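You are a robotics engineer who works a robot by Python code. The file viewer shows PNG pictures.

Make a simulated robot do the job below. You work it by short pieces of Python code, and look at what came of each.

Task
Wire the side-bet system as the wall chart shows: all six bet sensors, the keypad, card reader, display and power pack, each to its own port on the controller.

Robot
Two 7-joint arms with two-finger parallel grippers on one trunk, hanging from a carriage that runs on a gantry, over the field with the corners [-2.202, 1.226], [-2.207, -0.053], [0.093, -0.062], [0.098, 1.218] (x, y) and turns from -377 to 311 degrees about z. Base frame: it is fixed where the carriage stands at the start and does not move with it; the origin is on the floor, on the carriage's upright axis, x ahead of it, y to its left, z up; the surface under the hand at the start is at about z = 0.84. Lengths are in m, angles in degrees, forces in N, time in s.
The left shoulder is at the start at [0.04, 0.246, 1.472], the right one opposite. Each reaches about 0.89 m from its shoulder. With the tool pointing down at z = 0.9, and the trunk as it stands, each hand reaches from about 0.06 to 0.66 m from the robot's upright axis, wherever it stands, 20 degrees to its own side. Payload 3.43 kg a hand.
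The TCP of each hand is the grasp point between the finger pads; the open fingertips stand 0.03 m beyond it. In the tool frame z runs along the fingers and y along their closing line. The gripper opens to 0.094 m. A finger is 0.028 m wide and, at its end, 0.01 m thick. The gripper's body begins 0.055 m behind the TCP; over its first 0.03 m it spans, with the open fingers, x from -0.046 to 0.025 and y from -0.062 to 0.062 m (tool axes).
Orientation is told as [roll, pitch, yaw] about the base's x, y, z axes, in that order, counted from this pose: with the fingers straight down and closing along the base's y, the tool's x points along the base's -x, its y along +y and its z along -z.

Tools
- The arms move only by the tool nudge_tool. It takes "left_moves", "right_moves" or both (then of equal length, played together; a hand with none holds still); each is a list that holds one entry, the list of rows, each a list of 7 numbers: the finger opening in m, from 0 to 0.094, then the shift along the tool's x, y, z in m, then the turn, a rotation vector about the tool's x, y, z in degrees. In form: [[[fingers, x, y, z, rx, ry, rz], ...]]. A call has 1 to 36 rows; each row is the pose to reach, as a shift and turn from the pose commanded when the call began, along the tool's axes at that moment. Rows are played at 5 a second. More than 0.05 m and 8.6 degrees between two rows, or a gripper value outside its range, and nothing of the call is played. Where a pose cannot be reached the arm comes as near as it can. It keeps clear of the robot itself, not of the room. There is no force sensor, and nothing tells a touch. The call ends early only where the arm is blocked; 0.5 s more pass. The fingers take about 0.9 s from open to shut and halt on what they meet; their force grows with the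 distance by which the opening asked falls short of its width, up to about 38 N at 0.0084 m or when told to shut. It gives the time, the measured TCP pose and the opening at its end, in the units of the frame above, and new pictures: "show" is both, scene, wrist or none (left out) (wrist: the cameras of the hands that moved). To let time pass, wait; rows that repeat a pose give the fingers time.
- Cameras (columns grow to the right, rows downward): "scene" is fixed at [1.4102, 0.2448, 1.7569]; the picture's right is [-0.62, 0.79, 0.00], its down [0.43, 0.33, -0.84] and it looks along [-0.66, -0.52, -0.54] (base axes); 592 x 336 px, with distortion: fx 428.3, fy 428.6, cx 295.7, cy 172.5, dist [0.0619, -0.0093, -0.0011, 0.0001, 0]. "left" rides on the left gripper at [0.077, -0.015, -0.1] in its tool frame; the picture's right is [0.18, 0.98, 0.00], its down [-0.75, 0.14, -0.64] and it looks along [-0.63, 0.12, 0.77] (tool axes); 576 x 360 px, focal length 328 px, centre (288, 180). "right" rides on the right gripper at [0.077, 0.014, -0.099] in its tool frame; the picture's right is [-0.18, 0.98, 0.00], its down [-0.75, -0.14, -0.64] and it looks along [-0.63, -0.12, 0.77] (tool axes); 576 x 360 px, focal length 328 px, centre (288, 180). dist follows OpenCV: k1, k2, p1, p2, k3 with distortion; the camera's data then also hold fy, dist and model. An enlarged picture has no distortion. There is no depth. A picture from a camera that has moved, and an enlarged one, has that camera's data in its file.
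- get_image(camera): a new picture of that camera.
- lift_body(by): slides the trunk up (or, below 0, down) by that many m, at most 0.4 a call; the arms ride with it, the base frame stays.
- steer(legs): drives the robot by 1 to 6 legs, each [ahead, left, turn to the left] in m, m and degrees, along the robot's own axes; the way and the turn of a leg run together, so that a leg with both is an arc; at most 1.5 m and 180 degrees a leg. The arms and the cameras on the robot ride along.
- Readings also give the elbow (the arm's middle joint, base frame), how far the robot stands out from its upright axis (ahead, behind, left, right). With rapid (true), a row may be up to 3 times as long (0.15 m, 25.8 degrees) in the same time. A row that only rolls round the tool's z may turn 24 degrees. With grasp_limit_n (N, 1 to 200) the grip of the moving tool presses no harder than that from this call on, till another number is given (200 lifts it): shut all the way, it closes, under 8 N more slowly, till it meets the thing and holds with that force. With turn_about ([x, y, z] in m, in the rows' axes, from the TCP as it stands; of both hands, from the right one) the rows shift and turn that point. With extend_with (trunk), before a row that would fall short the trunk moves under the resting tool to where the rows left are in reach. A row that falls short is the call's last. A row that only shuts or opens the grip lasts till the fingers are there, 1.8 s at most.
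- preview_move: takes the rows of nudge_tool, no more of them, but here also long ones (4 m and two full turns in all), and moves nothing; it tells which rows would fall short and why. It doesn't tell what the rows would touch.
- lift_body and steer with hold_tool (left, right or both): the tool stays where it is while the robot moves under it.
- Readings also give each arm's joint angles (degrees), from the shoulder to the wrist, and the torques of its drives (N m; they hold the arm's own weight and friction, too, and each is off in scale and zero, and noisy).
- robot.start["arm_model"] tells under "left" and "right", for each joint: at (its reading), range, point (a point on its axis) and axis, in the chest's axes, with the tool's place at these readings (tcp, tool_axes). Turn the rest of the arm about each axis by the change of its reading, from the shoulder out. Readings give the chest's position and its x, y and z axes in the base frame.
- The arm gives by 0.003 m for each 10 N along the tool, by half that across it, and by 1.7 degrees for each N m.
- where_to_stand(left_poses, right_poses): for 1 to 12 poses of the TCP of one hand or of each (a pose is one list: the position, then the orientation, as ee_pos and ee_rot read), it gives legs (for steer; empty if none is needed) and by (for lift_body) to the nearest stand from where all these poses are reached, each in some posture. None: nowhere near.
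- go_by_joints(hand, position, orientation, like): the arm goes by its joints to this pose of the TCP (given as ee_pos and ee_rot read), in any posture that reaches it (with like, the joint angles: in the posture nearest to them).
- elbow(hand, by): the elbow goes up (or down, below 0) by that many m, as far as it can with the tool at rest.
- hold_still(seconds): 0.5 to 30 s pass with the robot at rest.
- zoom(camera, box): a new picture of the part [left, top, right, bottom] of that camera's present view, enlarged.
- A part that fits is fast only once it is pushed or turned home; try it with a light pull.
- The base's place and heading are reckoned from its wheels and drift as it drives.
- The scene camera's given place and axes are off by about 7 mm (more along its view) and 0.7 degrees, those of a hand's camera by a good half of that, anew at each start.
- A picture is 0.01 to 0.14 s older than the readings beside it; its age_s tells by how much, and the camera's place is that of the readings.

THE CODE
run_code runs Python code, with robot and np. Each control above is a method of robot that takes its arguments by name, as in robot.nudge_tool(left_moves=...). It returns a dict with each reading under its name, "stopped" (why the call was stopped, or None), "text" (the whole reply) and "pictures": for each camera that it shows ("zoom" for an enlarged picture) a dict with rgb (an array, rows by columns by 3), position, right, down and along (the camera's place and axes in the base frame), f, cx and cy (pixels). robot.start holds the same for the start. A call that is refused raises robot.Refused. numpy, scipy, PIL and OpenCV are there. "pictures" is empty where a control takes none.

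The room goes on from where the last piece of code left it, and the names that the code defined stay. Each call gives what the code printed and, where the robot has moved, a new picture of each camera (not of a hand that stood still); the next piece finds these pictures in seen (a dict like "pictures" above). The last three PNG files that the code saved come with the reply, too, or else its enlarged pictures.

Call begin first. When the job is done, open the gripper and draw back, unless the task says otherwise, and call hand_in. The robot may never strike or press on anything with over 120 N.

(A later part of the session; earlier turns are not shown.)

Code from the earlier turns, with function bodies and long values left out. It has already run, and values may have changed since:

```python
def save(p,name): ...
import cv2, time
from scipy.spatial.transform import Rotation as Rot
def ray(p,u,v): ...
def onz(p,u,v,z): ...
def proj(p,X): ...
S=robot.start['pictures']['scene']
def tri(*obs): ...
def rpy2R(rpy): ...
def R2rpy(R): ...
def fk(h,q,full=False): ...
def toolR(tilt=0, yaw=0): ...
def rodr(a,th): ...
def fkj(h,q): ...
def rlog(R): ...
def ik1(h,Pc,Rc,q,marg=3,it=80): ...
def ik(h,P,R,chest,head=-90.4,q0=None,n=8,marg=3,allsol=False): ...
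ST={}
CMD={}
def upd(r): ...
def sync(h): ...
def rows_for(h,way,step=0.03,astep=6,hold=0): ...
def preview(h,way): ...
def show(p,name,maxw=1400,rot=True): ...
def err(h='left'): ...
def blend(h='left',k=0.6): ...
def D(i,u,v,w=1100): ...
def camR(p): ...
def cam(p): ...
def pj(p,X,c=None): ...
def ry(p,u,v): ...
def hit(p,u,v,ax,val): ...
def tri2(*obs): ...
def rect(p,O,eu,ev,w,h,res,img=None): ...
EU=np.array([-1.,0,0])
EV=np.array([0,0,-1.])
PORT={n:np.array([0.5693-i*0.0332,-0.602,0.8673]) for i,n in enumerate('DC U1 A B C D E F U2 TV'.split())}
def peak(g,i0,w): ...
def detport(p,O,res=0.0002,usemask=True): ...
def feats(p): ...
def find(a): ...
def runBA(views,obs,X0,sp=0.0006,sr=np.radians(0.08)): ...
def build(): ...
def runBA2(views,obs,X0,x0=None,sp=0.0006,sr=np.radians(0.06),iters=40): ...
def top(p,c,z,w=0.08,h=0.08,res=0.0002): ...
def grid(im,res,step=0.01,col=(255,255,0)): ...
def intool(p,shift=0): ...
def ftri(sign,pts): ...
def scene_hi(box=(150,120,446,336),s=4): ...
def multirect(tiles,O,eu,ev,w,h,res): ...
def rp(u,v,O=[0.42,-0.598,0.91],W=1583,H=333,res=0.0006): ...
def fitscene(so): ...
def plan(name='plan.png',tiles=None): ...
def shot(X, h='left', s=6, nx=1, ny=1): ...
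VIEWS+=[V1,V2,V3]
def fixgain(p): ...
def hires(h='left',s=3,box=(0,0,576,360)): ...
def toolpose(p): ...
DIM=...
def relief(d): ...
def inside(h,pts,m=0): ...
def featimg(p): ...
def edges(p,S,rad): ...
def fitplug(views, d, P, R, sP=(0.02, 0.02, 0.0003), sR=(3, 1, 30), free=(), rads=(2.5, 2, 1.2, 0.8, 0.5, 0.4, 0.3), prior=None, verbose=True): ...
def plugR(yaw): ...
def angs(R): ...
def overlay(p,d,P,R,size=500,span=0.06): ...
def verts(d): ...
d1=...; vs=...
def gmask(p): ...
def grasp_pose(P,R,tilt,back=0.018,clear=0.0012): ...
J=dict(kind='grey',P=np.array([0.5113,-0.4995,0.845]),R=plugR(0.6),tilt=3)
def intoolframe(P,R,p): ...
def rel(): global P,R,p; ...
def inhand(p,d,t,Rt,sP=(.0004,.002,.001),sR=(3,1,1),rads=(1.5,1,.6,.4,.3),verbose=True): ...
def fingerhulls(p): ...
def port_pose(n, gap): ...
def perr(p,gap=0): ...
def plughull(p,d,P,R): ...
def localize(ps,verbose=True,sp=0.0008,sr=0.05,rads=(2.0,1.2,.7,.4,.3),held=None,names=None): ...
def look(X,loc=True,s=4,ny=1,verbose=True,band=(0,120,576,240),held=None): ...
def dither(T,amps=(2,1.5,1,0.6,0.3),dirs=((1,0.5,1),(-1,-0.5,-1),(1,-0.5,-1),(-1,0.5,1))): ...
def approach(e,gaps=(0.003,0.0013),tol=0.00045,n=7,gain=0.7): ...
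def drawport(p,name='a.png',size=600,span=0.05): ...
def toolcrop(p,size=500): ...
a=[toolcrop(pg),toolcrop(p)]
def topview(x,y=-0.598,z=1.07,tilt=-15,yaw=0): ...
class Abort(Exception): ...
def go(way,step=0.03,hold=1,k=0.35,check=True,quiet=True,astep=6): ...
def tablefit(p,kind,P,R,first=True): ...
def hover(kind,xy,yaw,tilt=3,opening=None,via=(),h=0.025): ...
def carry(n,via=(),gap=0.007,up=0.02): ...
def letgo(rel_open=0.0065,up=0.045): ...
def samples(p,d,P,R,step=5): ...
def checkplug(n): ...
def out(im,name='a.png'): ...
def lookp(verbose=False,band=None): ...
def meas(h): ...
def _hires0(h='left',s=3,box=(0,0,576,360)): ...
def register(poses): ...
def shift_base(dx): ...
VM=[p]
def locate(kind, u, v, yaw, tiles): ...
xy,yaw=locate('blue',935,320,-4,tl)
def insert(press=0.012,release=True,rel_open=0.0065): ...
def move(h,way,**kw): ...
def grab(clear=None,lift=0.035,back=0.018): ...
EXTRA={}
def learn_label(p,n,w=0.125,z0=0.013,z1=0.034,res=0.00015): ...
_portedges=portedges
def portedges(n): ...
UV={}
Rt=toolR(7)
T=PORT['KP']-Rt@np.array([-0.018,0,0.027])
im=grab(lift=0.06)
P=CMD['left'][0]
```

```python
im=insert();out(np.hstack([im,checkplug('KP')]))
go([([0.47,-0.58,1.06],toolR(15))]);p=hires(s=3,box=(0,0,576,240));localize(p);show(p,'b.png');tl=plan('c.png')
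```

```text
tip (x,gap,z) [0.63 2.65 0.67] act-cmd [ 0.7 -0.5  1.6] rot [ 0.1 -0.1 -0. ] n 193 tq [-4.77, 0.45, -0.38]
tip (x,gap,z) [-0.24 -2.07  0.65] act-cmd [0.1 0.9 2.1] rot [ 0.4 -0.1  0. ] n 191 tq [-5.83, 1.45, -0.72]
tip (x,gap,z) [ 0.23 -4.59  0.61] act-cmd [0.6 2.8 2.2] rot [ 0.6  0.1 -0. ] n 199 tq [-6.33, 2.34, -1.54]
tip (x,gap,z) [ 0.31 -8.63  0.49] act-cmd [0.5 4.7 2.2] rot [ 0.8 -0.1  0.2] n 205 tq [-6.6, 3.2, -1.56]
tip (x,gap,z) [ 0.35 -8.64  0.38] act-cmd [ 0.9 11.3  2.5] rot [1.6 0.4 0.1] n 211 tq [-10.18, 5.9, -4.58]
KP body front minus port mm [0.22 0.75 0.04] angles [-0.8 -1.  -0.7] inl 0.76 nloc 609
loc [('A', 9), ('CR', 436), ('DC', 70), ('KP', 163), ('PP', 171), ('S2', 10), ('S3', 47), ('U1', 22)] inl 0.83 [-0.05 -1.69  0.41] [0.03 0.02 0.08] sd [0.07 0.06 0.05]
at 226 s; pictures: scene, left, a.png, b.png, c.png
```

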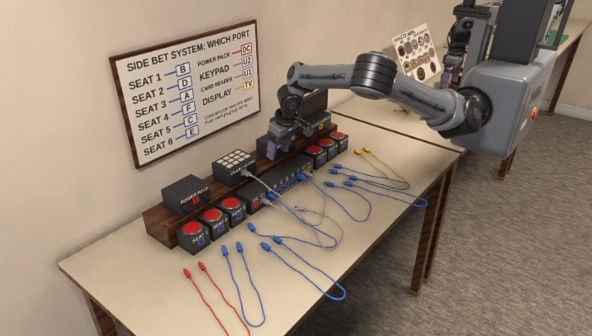

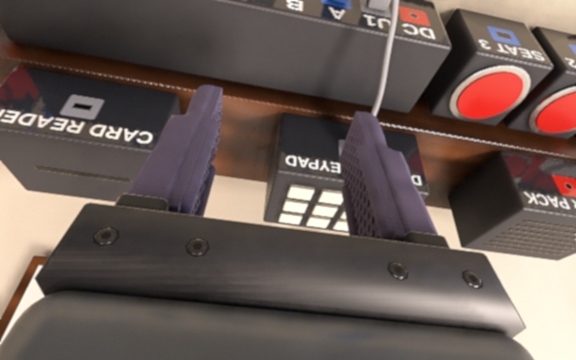

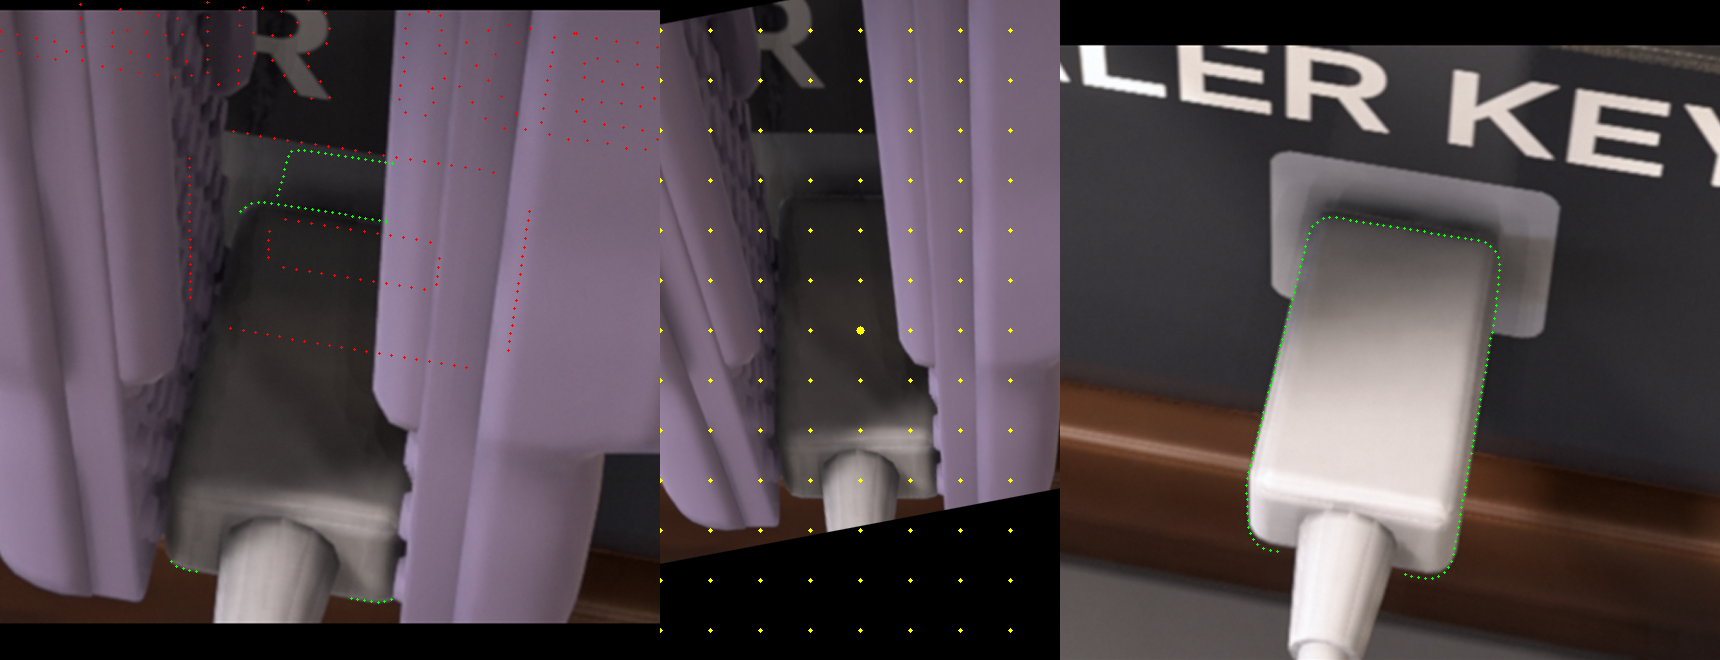

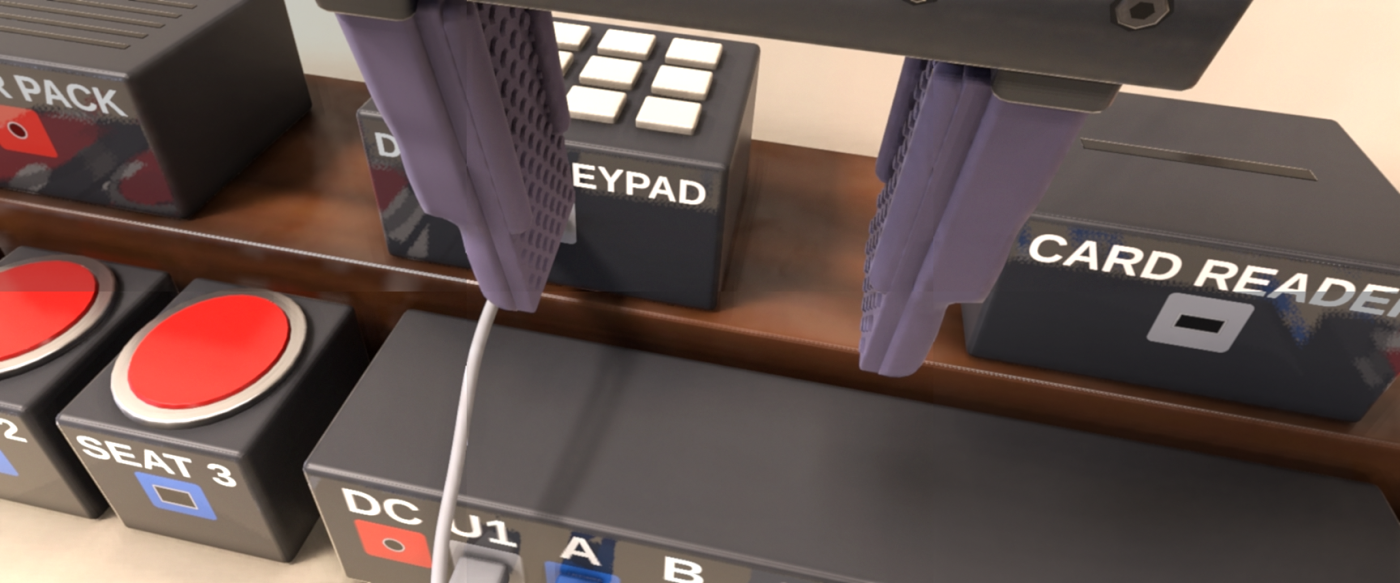

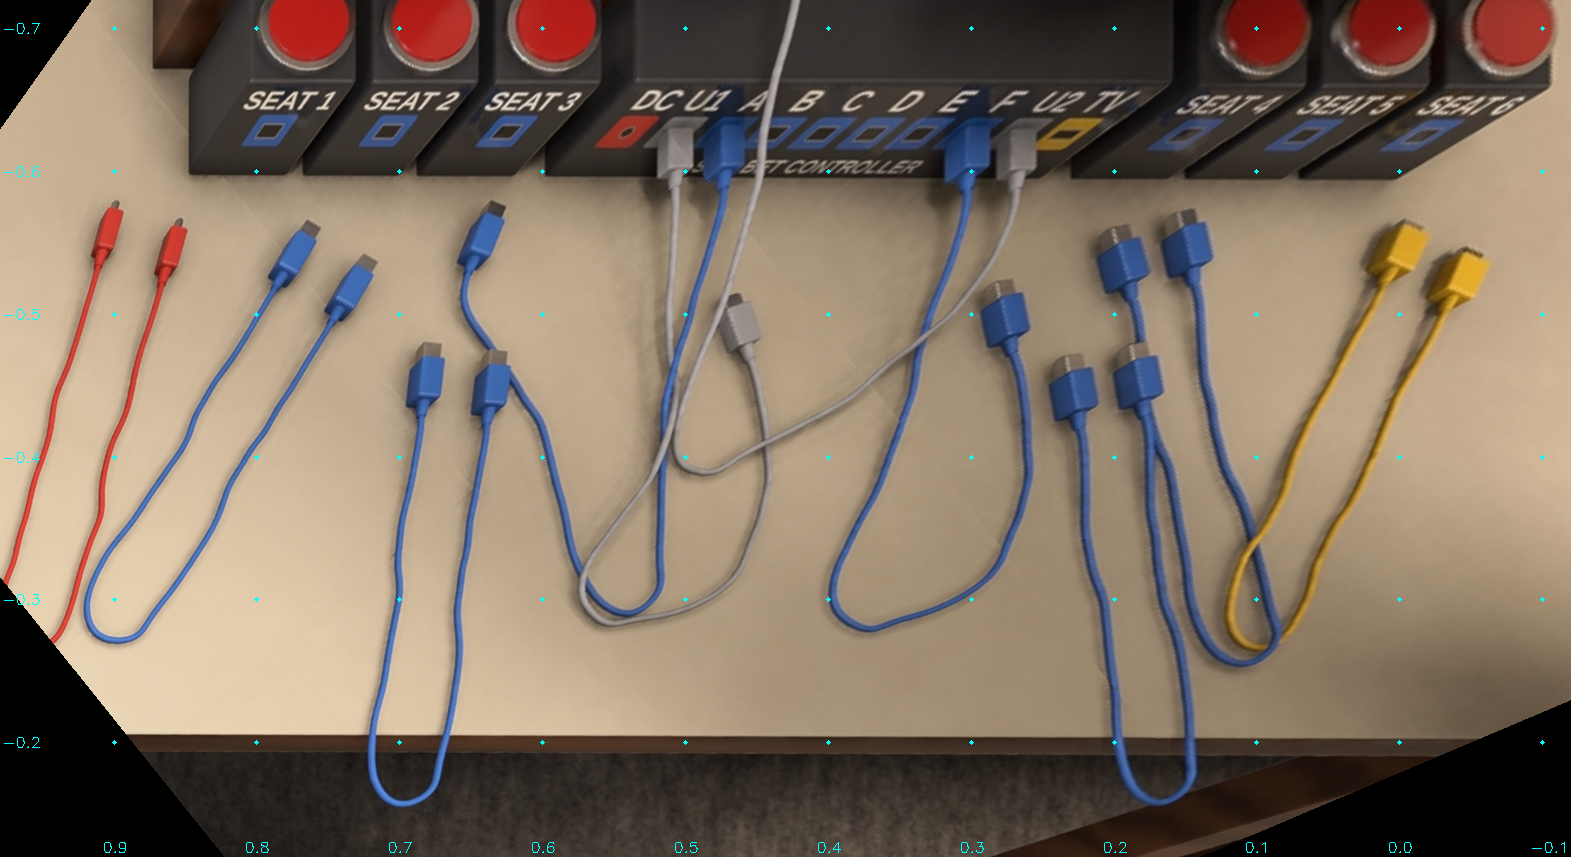

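```python
go([([0.45,-0.48,1.06],toolR(18),0.094)])
shift_base(-0.175)
p=register([([0.27,-0.48,1.02],toolR(18))]);LV=[p]
for P,R in (([0.13,-0.46,1.0],toolR(18,-5)),([0.11,-0.53,1.06],toolR(25,-5)),([0.2,-0.52,1.06],toolR(25,-22)),([0.17,-0.40,0.97],toolR(3,0))):
    go([(P,R)],hold=2);p=hires(s=3,box=(0,0,576,240));localize(p,names=[n for n in PORT if n not in('DP','S5','S6')]);LV.append(p)
show(LV[1],'a.png');show(LV[2],'b.png');show(LV[4],'c.png');print(ST['left_joint angles'])
```

```text
None [-0.1656, -0.0536, -90.5] [-0.1641, -0.0525, 1.2298]
loc [('A', 15), ('B', 92), ('C', 71), ('CR', 20), ('D', 14), ('DC', 58), ('E', 70), ('F', 37), ('S4', 41), ('S5', 93), ('S6', 18), ('TV', 93), ('U1', 29), ('U2', 48)] inl 0.77 [-0.75 -0.45 -0.14] [-0.05  0.06  0.05] sd [0.08 0.22 0.24]
yaw [0.05] shift [-0.7 -0.4 -0.1]
loc [('C', 8), ('D', 67), ('E', 60), ('F', 19), ('S4', 94), ('TV', 20), ('U2', 49)] inl 0.72 [ 0.75 -0.31 -0.16] [-0.02  0.02  0.01] sd [0.17 0.25 0.24]
loc [('CR', 379), ('F', 13), ('S4', 75), ('TV', 43), ('U2', 29)] inl 0.74 [-0.4   0.08  0.01] [-0.05  0.04  0.05] sd [0.16 0.15 0.18]
loc [('CR', 332), ('S4', 94), ('TV', 42), ('U2', 11)] inl 0.89 [ 0.69 -0.59  0.2 ] [0.02 0.02 0.01] sd [0.21 0.15 0.19]
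no ports
[-31.5, 123.1, 18.7, 135.5, -57.0, 5.2, 153.0]
at 236 s; pictures: scene, right, left, a.png, b.png, c.png
```

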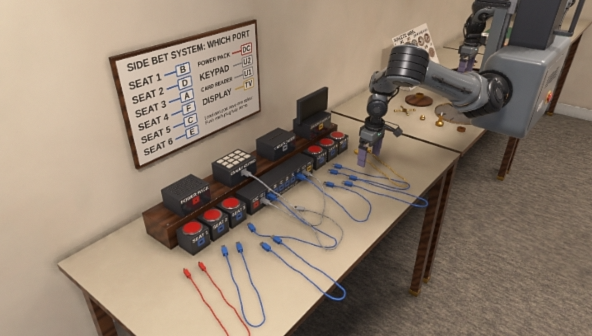

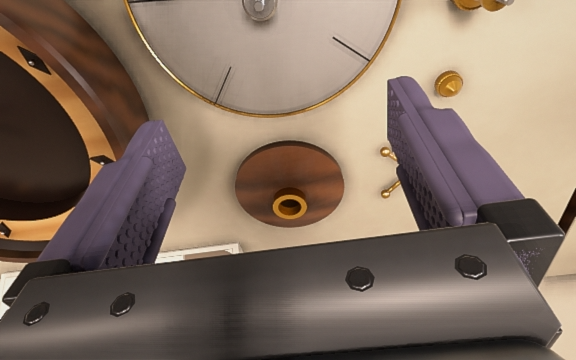

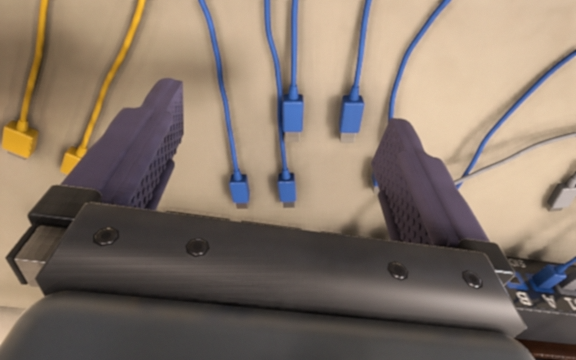

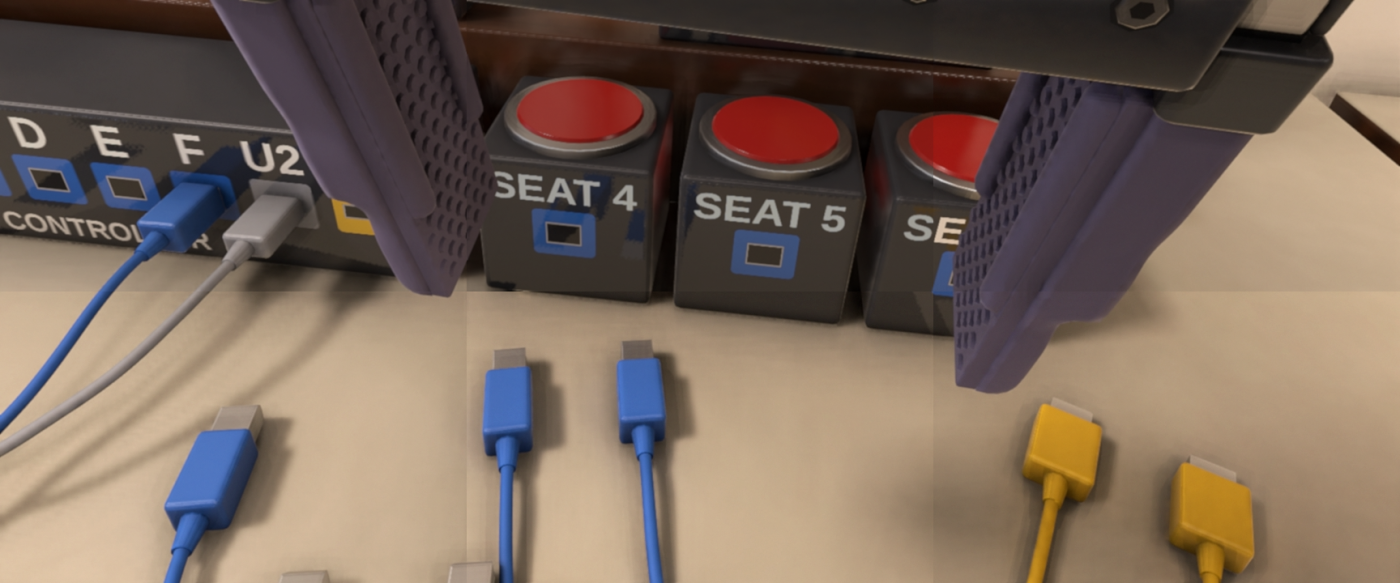

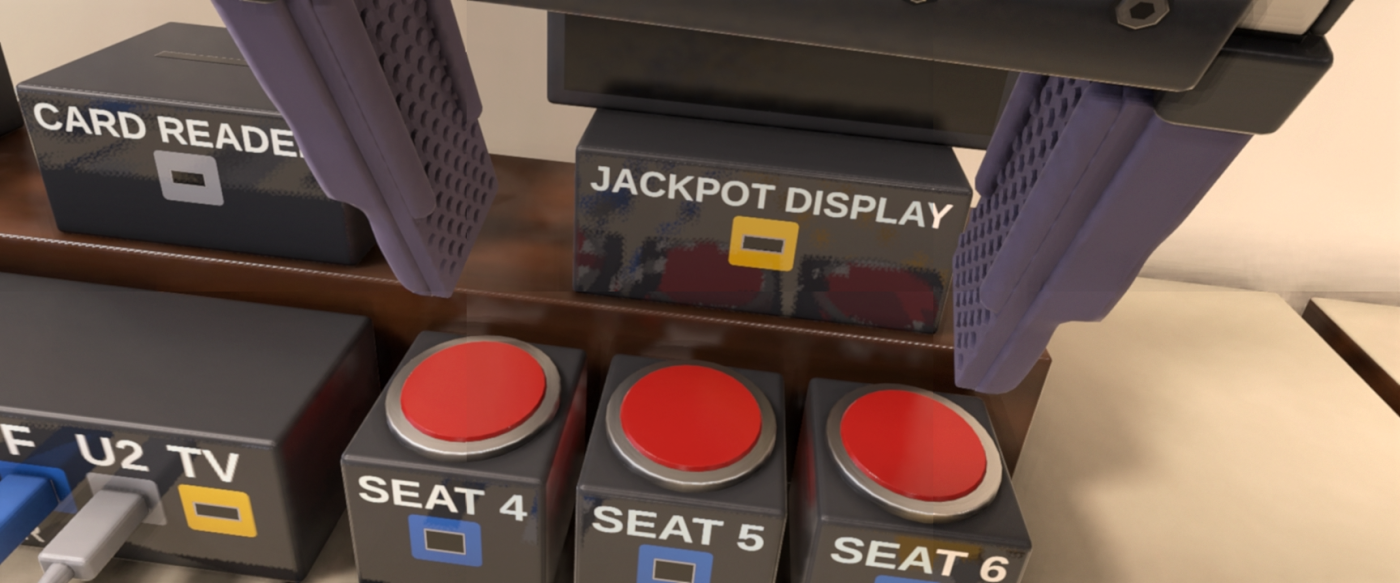

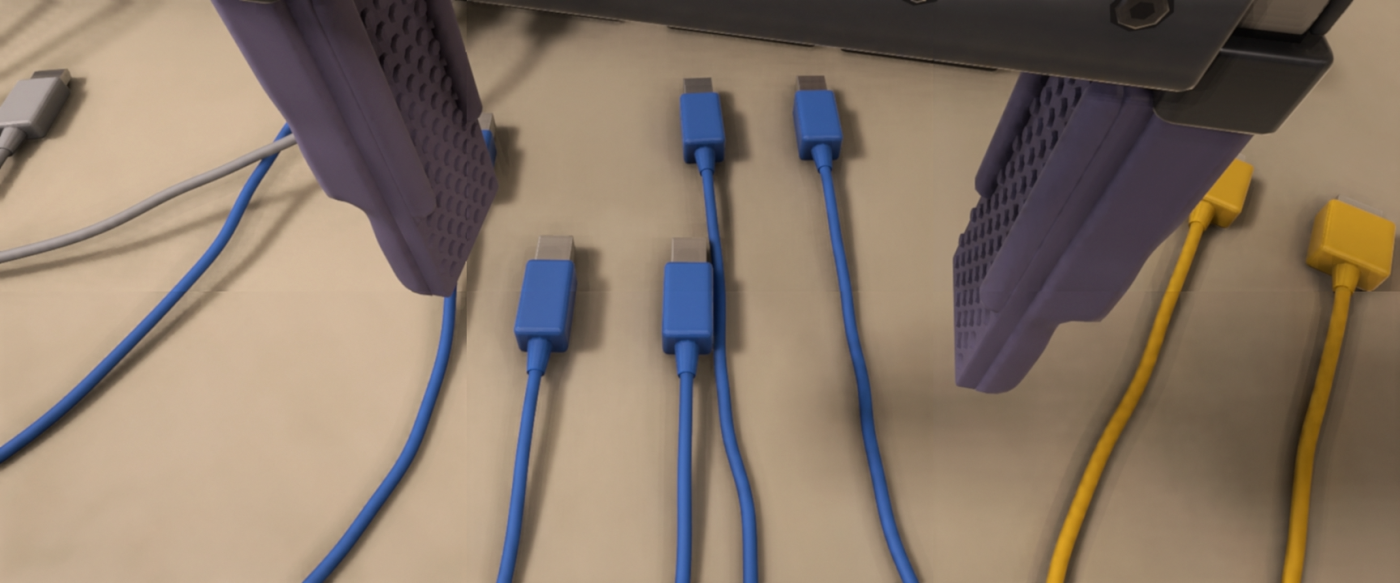

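```python
PORT['DP']=np.array([0.111,-0.6767,0.9598])
for n in('S4','S5','S6','DP'):
    o=[];s=''
    for p in LV+[VIEWS[11]]+VM:
        p.setdefault('open',0.094)
        if (PORT[n]-cam(p)[0])@cam(p)[1][:,2]<0.05: continue
        d=detport(p,PORT[n])
        if d is not None:o.append((p,*pj(p,d[0])));s+=str(((d[0]-PORT[n])*1000).round(2))
    print(n,s,tri2(*o) if len(o)>1 else '')
    if n=='DP':PORT[n]=detport(LV[2],PORT[n])[0]
out(learn_label(LV[2],'DP',w=0.135),'b.png')
print('screen corner',tri2(D(LV[2],549,102,1400),(lambda p:(p,*pj(p,hit(*D(LV[2],549,102,1400),1,-0.705))))(LV[3])),hit(*D(LV[2],775,127,1400),2,0.993))
vs=[LV[1],LV[4],LV[0]]
d1,P,R,_=fitplug(vs[:1],DIM['yellow'],[-0.0,-0.553,0.8452],plugR(-23),sP=(.01,.01,.001),sR=(1,.5,20),rads=(5,4,3,2,1,.6,.4))
d1,P,R,_=fitplug(vs[:1],d1,P,R,sP=(.01,.01,.0005),sR=(1,.5,20),free=('W','L','H','l'),rads=(2,1,.8,.5,.4,.3))
a=overlay(LV[1],d1,P,R)
tl=scene_hi();xy,yaw=locate('blue',1139,382,5,tl)
out(np.hstack([a,hover('blue',xy,yaw,tilt=0)]));show(LV[3],'c.png')
```

```text
S4 [0.02 0.   0.  ][0.02 0.   0.07][0.01 0.   0.01][ 0.  0. -0.] (array([ 0.19072189, -0.59726723,  0.87472286]), [0.01, 0.03, 0.01, 0.02])
S5 [ 0.07  0.   -0.05][-0.14  0.   -0.19][-0.13  0.   -0.04][0.   0.   0.02] (array([ 0.11053822, -0.59720599,  0.87443475]), [0.09, 0.07, 0.09, 0.09])
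S6 [-0.22  0.   -0.04][-0.31  0.   -0.13] (array([ 0.03038252, -0.59674682,  0.87455664]), [0.03, 0.03])
DP  
Traceback (most recent call last):
  File "code60", line 10, in <module>
    if n=='DP':PORT[n]=detport(LV[2],PORT[n])[0]
                       ~~~~~~~~~~~~~~~~~~~~~~^^^
TypeError: 'NoneType' object is not subscriptable
at 236 s; pictures: none, as the robot has not moved
```

```python
PORT['S5']+=[-0.0001,0,-0.0001];PORT['S6']+=[-0.0003,0,-0.0001]
PORT['DP']=hit(*D(LV[2],763,244,1400),1,-0.6767);print(PORT['DP'])
o=[]
for p in LV:
    d=detport(p,PORT['DP'])
    if d is not None:o.append((p,*pj(p,d[0])));print(d)
if len(o)>1:print(tri2(*o))
PORT['DP']=detport(LV[2],PORT['DP'])[0]
out(learn_label(LV[2],'DP',w=0.145),'b.png')
print('screen foot',hit(*D(LV[2],775,127,1400),2,0.993))
d1,P,R,_=fitplug([LV[1]],DIM['yellow'],[-0.0,-0.553,0.8452],plugR(-23),sP=(.01,.01,.001),sR=(1,.5,20),rads=(5,4,3,2,1,.6,.4))
d1,P,R,_=fitplug([LV[1]],d1,P,R,sP=(.01,.01,.0005),sR=(1,.5,20),free=('W','L','H','l'),rads=(2,1,.8,.5,.4,.3))
a=overlay(LV[1],d1,P,R)
tl=scene_hi();xy,yaw=locate('blue',1139,382,5,tl)
out(np.hstack([a,hover('blue',xy,yaw,tilt=0)]));show(LV[3],'c.png')
```

```text
[ 0.09030245 -0.6767      0.96023526]
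(array([ 0.09021146, -0.6767    ,  0.96015948]), np.float32(0.025565604), np.float32(0.022671267), 0.8431985378265381)
(array([ 0.09032165, -0.6767    ,  0.95999143]), np.float32(0.025681274), np.float32(0.022787502), 0.8436111807823181)
(array([ 0.09018718, -0.67699828,  0.95989496]), [0.07, 0.07])
DP 436
screen foot [ 0.08933353 -0.71639367  0.993     ]
fit P [-0.0046 -0.5563  0.8437] ang(pitch,roll,yaw) [ -0.5  -0.2 -24.9] inl 0.57 n 120 sd [0.12 0.7  0.65] [0.52 0.41 0.27] {}
fit P [-0.0044 -0.5558  0.8437] ang(pitch,roll,yaw) [ -0.5  -0.2 -24.7] inl 0.72 n 120 sd [0.11 0.62 0.5 ] [0.94 0.39 0.29] {'W': np.float64(20.29), 'L': np.float64(27.95), 'H': np.float64(11.67), 'l': np.float64(9.47)}
located [ 0.1864 -0.4649  0.847 ] -> [ 0.1874 -0.4639  0.847 ] 7.1 0.32
plug [ 0.1872 -0.4634  0.8474] [-0.7 -0.9 10.6] q 0.68 in tool [-15.9   1.4  49.2]
at 238 s; pictures: scene, left, b.png, a.png, c.png
```

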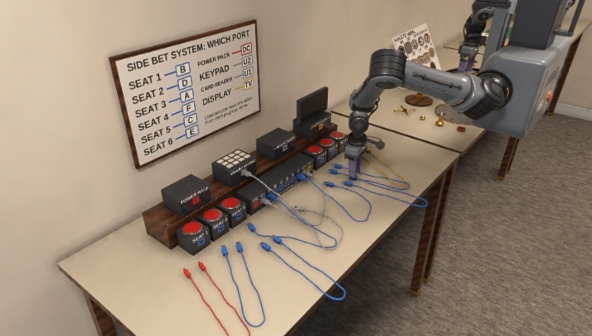

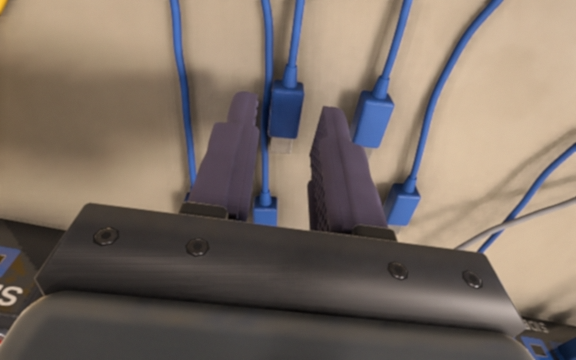

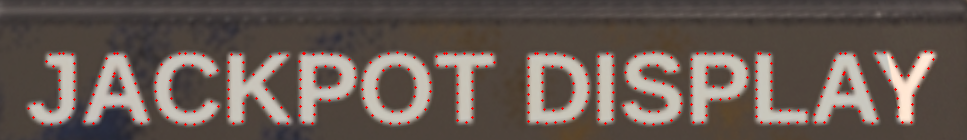

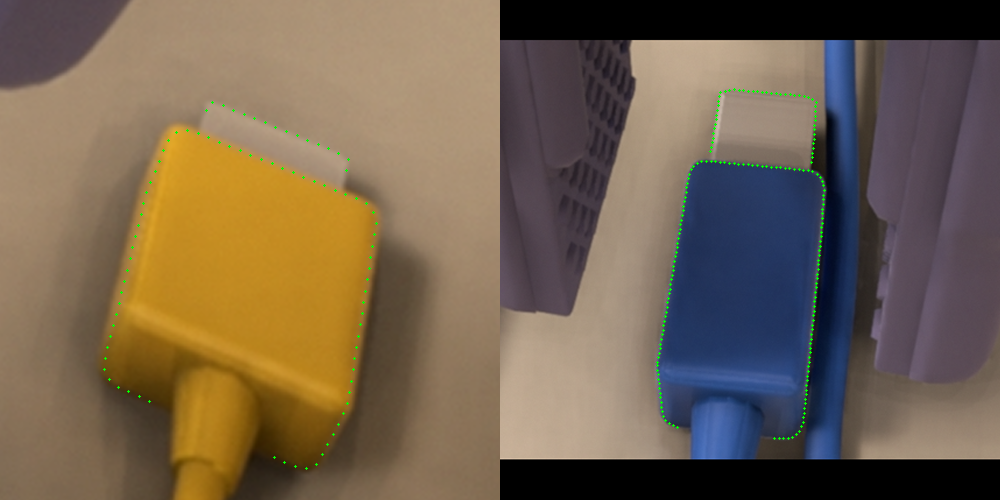

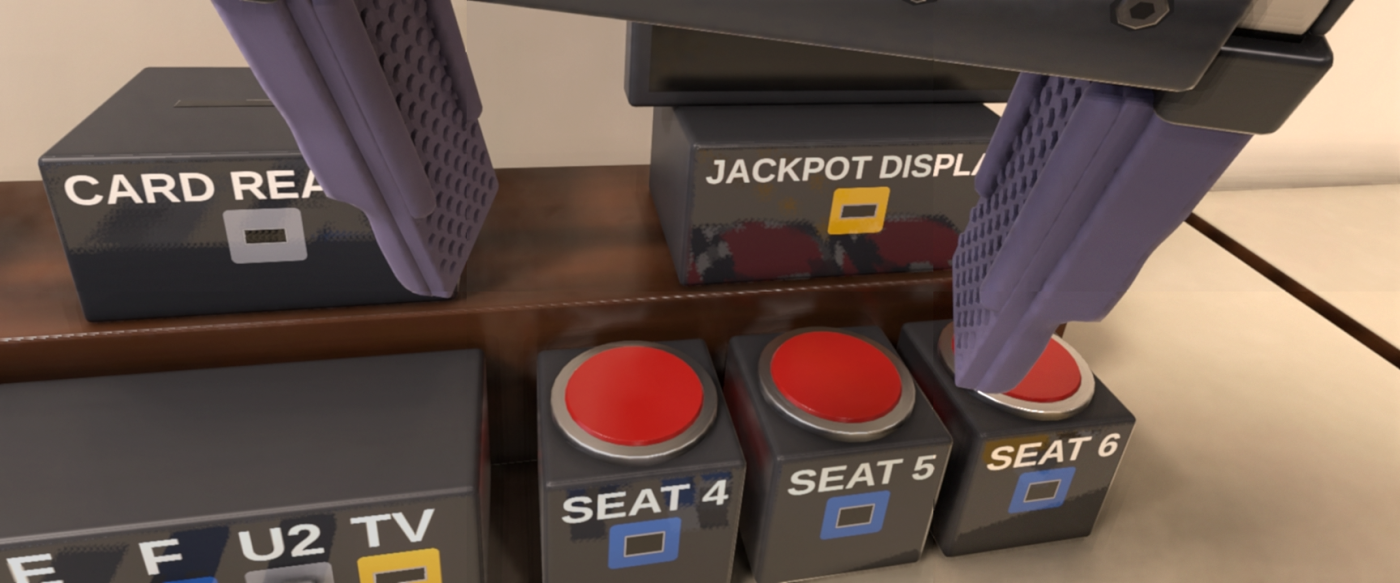

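```python
out(grab(clear=0.0055,lift=0.035))
out(carry('S5',up=0.004),'b.png');print(ST['left_joint angles'])
```

```text
plug [ 0.1868 -0.4637  0.8476] [-1.3 -1.1 11.4] q 0.68 in tool [-17.5   0.2  28.7]
opening 0.0148
in hand [-17.71   0.    28.71] was [-17.47   0.    28.68] pitch change -0.3 dtilt -0.1
tip (x,gap,z) [1.68 4.59 1.29] act-cmd [ 1.6 -2.   1. ] rot [-0.2  0.3 -0.1] n 248 tq [-1.46, 0.22, -0.31]
[-64.1, 145.2, 37.9, 99.1, -50.6, 15.4, 150.1]
at 245 s; pictures: scene, left, a.png, b.png
```

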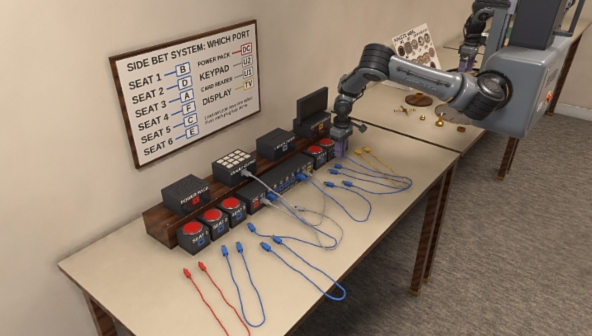

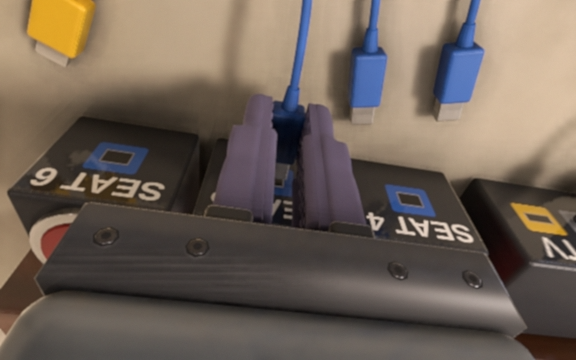

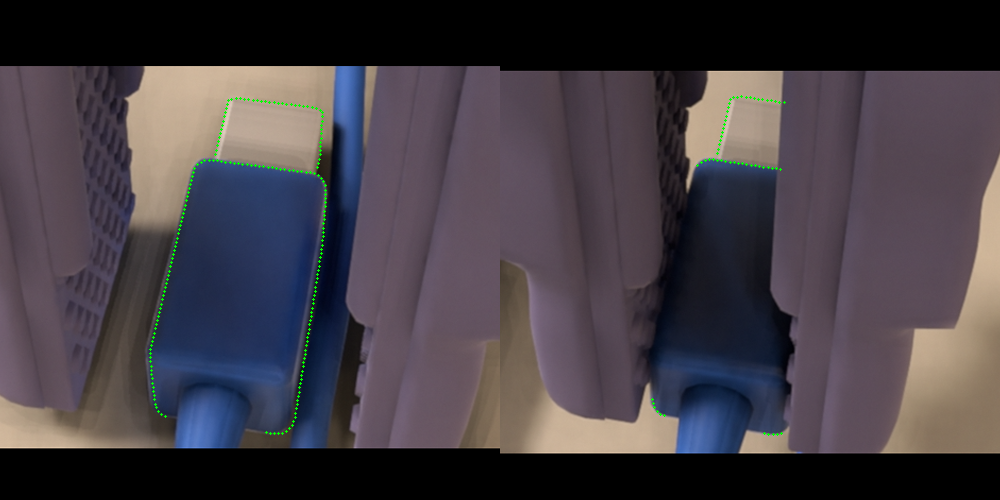

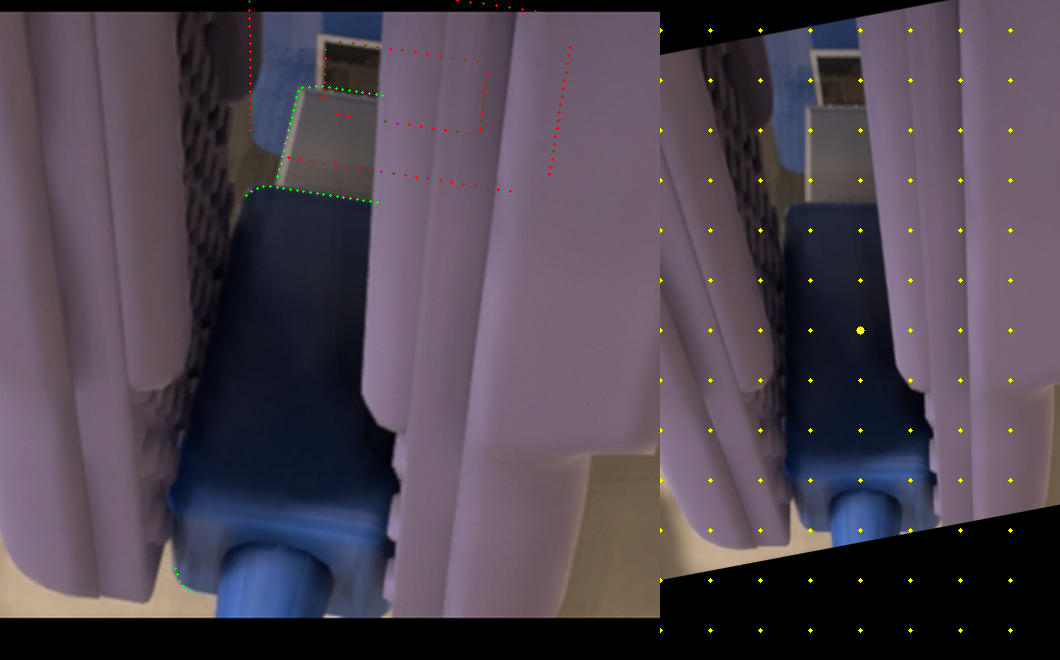

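```python
def canpush():
    P,R=CMD['left'];rows,_,_,_=rows_for('left',[(P+[0,-0.04,0],R)],0.01,8)
    t=robot.preview_move(left_moves=[rows])['text'];ok='every row is in reach' in t
    if not ok:print(t)
    return ok
if canpush():
    im=insert();out(np.hstack([im,checkplug('S5')]))
    go([([0.2,-0.47,0.96],toolR(3))]);tl=plan('c.png')
```

```text
left hand would fall short: row 3, 4 (row 3: joint 1, 2 at its end (1 is at the shoulder); short by 0.01 m and 0.0 degrees; another posture of the arm reaches the last pose; with extend_with the robot looks for a place from which the rows are in reach)
at 245 s; pictures: scene
```

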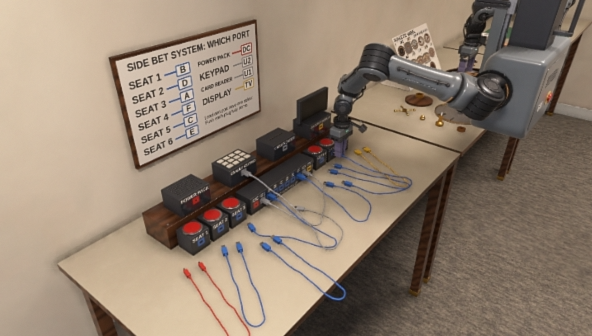

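```python
q0=np.array(ST['left_joint angles']);C_=Rot.from_euler('z',-90.5,degrees=True).as_matrix()
for tilt in (0,3,8):
  for cz in (1.23,1.19,1.15):
    s=''
    for xr in (0.2,0.27,0.35,0.45,0.55,0.65):
        best=0
        for m in (0,2,5,8,12):
            e,q,pts=ik1('left',C_.T@np.array([xr,-0.61+0.053,0.90-cz]),C_.T@toolR(tilt),[-55,135,25,100,-45,15,140],marg=m,it=150)
            if e<0.5:best=m+0.1
            else:break
        s+=' %4.1f'%best
    print(tilt,cz,s)
```

```text
0 1.23   0.0  0.0  0.1  2.1  0.1  0.0
0 1.19   0.0  0.0  2.1  5.1  5.1  0.0
0 1.15   0.0  0.1  5.1  8.1  8.1  2.1
3 1.23   0.0  0.0  2.1  5.1  2.1  0.0
3 1.19   0.0  0.1  5.1  8.1  8.1  0.1
3 1.15   0.0  2.1  5.1  8.1  8.1  5.1
8 1.23   0.0  0.0  2.1  5.1  5.1  0.0
8 1.19   0.0  2.1  5.1  8.1  8.1  2.1
8 1.15   0.0  2.1  8.1 12.1 12.1  8.1
at 245 s; pictures: none, as the robot has not moved
```

```python
go([(CMD['left'][0]+[0,0.03,0.01],None,None,0.01)])
sync('right');P,R=CMD['right'];preview('right',[(P+[0,0,0.11],R)]);move('right',[(P+[0,0,0.11],R)])
t0=tl[0];print('trunk corner',hit(dict(S,h='scene'),521,137,1,0.04).round(2))
r=upd(robot.lift_body(by=-0.05,hold_tool='left'));print(r['stopped'],r['left_joint angles'],r['left_ee_pos'],r['chest position'],r['right_ee_pos'])
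r=upd(robot.steer(legs=[[0,-0.08,0]],hold_tool='left'));print(r['stopped'],r['left_joint angles'],r['left_ee_pos'],r['chest position'],r['right_ee_pos']);sync('left');sync('right')
```

```text
every row is in reach
right at [-0.6329 -0.3704  1.1881] err mm [1.7 2.  3.4] deg [-0.1  0.  -0. ] open 0.0938 q [11.5, 135.0, -3.4, 118.9, -74.2, 43.0, 119.1]  
trunk corner [-0.02  0.04  1.1 ]
None [-55.6, 140.9, 39.9, 108.0, -57.2, 17.0, 152.3] [0.1119, -0.5324, 0.9143] [-0.1637, -0.0516, 1.1806] [-0.6353, -0.3723, 1.1384]
None [-51.7, 133.4, 32.9, 104.9, -57.8, 17.7, 140.6] [0.1123, -0.5323, 0.9142] [-0.2438, -0.0508, 1.1822] [-0.7141, -0.3716, 1.1375]
at 251 s; pictures: scene, right, left
```

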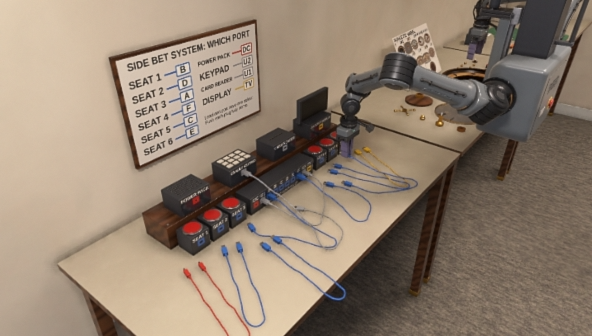

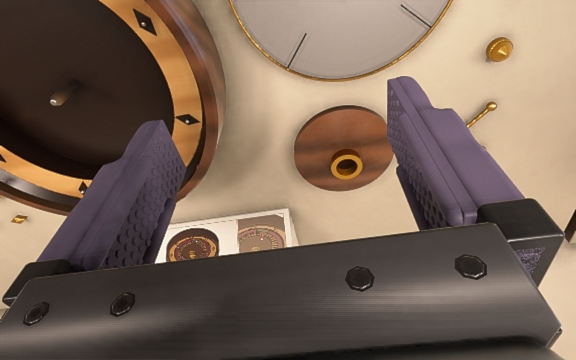

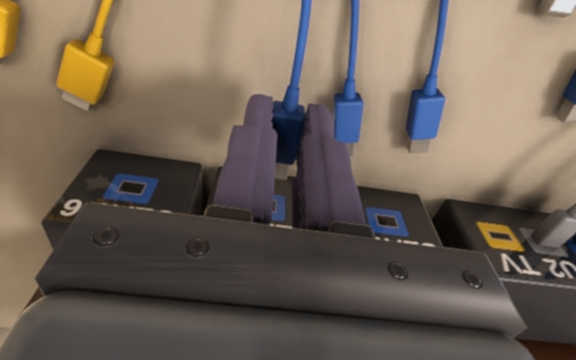

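```python
p,e=lookp(True)
out(carry('S5',up=0.002),'b.png')
if canpush():
    im=insert();out(np.hstack([im,checkplug('S5')]))
    go([([0.2,-0.47,0.96],toolR(3))]);tl=plan('c.png')
```

```text
loc [('S4', 42), ('S5', 26), ('S6', 94), ('TV', 41), ('U2', 17)] inl 0.74 [-0.01 -1.13  0.3 ] [0.01 0.04 0.03] sd [0.15 0.14 0.14]
tool [ 0.1119 -0.5322  0.9149] vs cmd mm [ 0.3 -0.7  0.7] [ 0.01  0.12 -0.  ]
tip (x,gap,z) [ 1.1  34.63 11.55] act-cmd [ 0.3 -0.7  0.7] rot [ 0.  -0.2 -0.1] n 220 tq [-2.08, 0.22, -0.23]
tip (x,gap,z) [-0.28  6.05  1.55] act-cmd [-0.3 -0.8  1.2] rot [-0.  -0.1 -0.1] n 268 tq [-2.26, 0.22, -0.34]
tip (x,gap,z) [-0.39  3.54 -1.15] act-cmd [-0.7 -0.2  0.1] rot [ 0.  -0.1 -0.1] n 266 tq [-2.7, 0.25, -0.25]
tip (x,gap,z) [-0.35  1.75 -0.25] act-cmd [-0.9 -0.2  0.4] rot [-0.  -0.1 -0.1] n 246 tq [-2.33, 0.24, -0.33]
tip (x,gap,z) [-0.11 -2.96  0.53] act-cmd [-0.8  0.1  1.1] rot [ 0.  -0.1 -0.1] n 239 tq [-2.76, 0.63, -0.79]
tip (x,gap,z) [-0.07 -5.81  0.57] act-cmd [-0.8  1.8  1.2] rot [ 0.1 -0.2 -0.1] n 225 tq [-3.21, 1.05, -0.93]
tip (x,gap,z) [  0.09 -12.01   0.5 ] act-cmd [-0.3  4.8  1.3] rot [ 0.5  0.2 -0.2] n 176 tq [-5.35, 2.52, -2.31]
tip (x,gap,z) [  0.07 -12.13   0.38] act-cmd [-0.3 11.3  1.6] rot [ 1.3  0.3 -0.2] n 170 tq [-9.63, 4.88, -4.68]
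S5 body front minus port mm [ 0.4  -0.67  0.04] angles [-0.   0.9 -0.4] inl 0.74 nloc 237
at 267 s; pictures: scene, left, b.png, a.png, c.png
```

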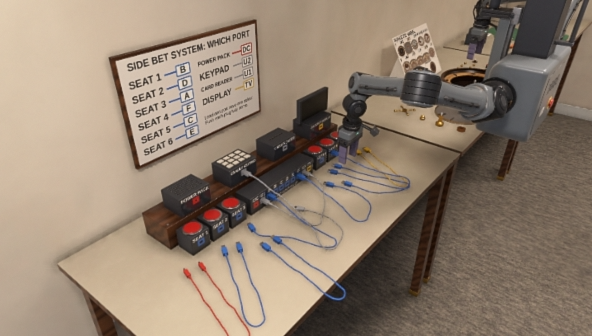

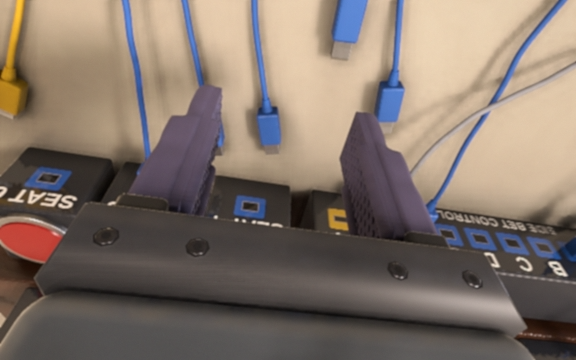

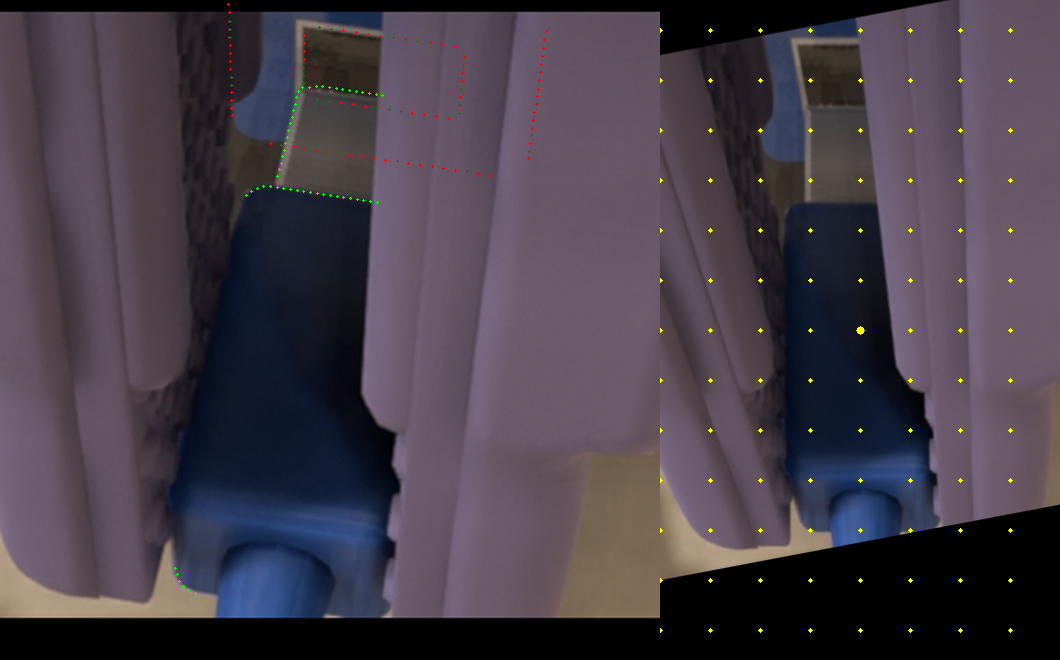

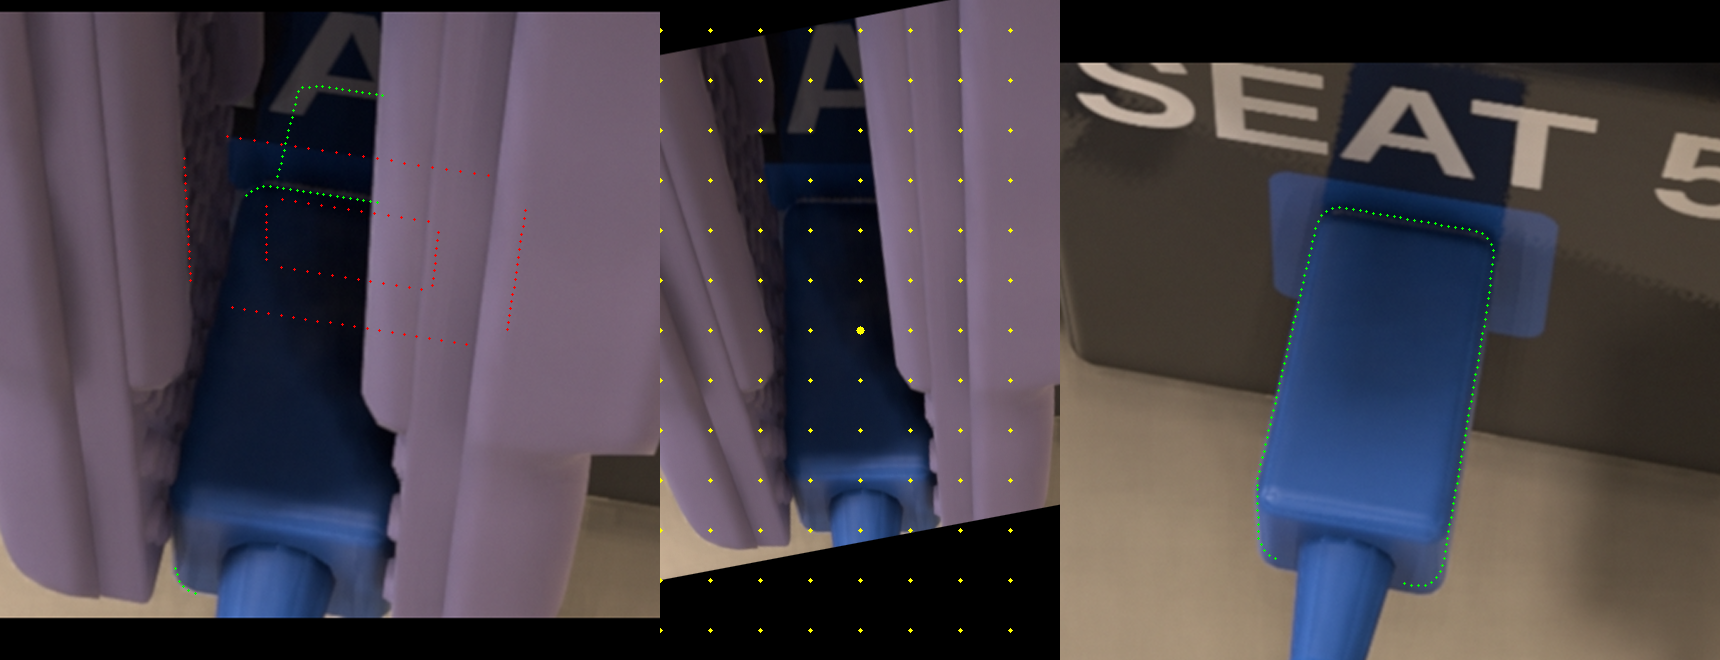

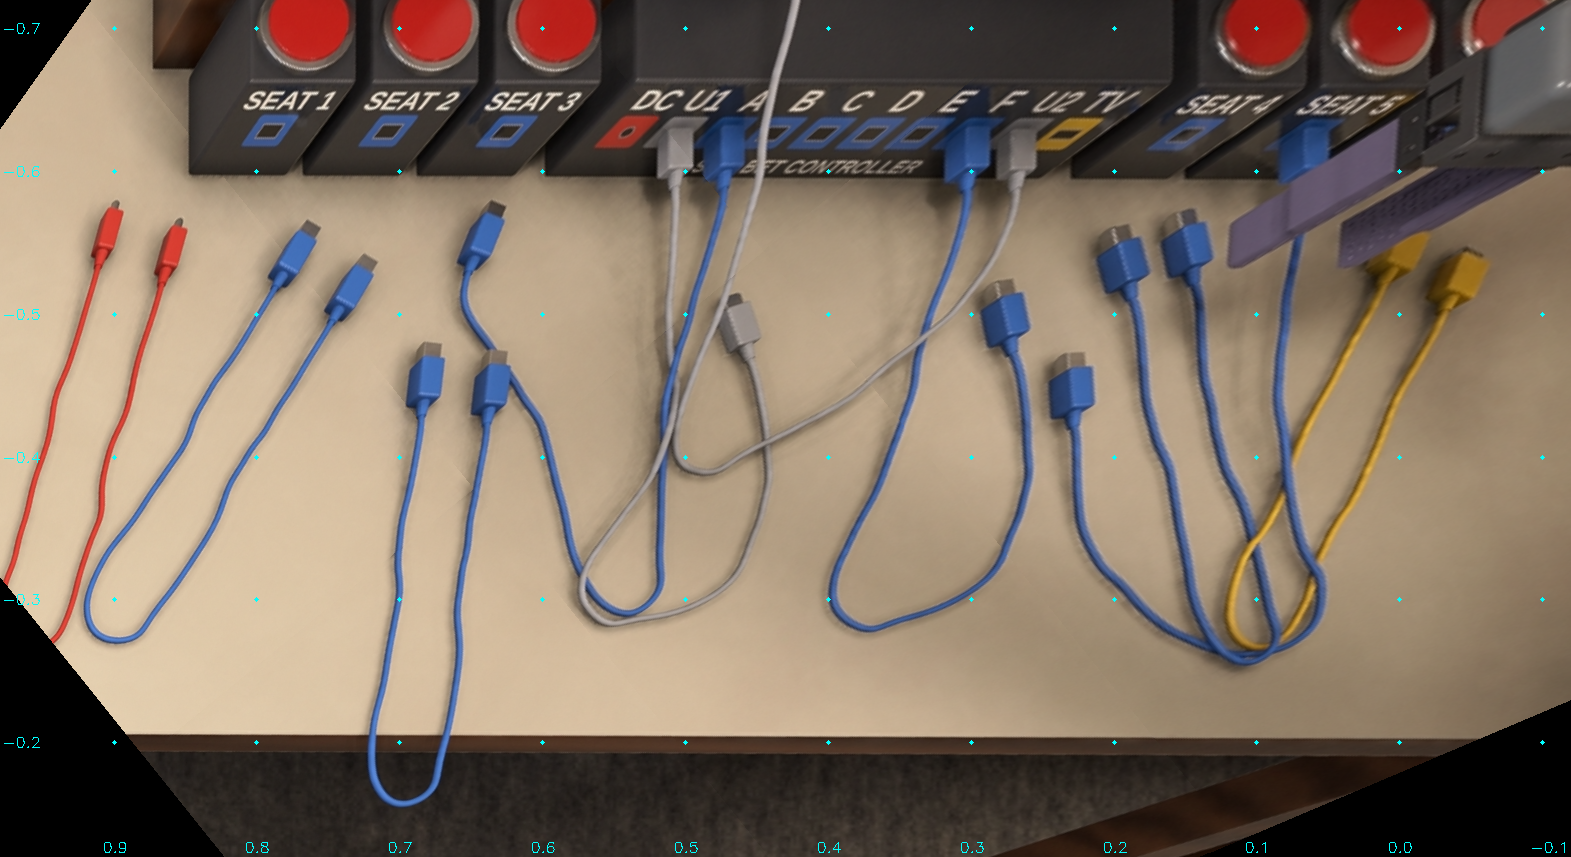

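```python
z=robot.zoom(camera='scene',box=[370,165,430,205]);save(z['pictures']['zoom'],'a.png')
way=[([0.14,-0.33,0.97],toolR(0,0),0.094)];preview('left',way)
go(way,hold=2);p=hires(s=2,box=(0,0,576,180));show(p,'b.png')
```

```text
every row is in reach
at 269 s; pictures: scene, left, a.png, b.png
```

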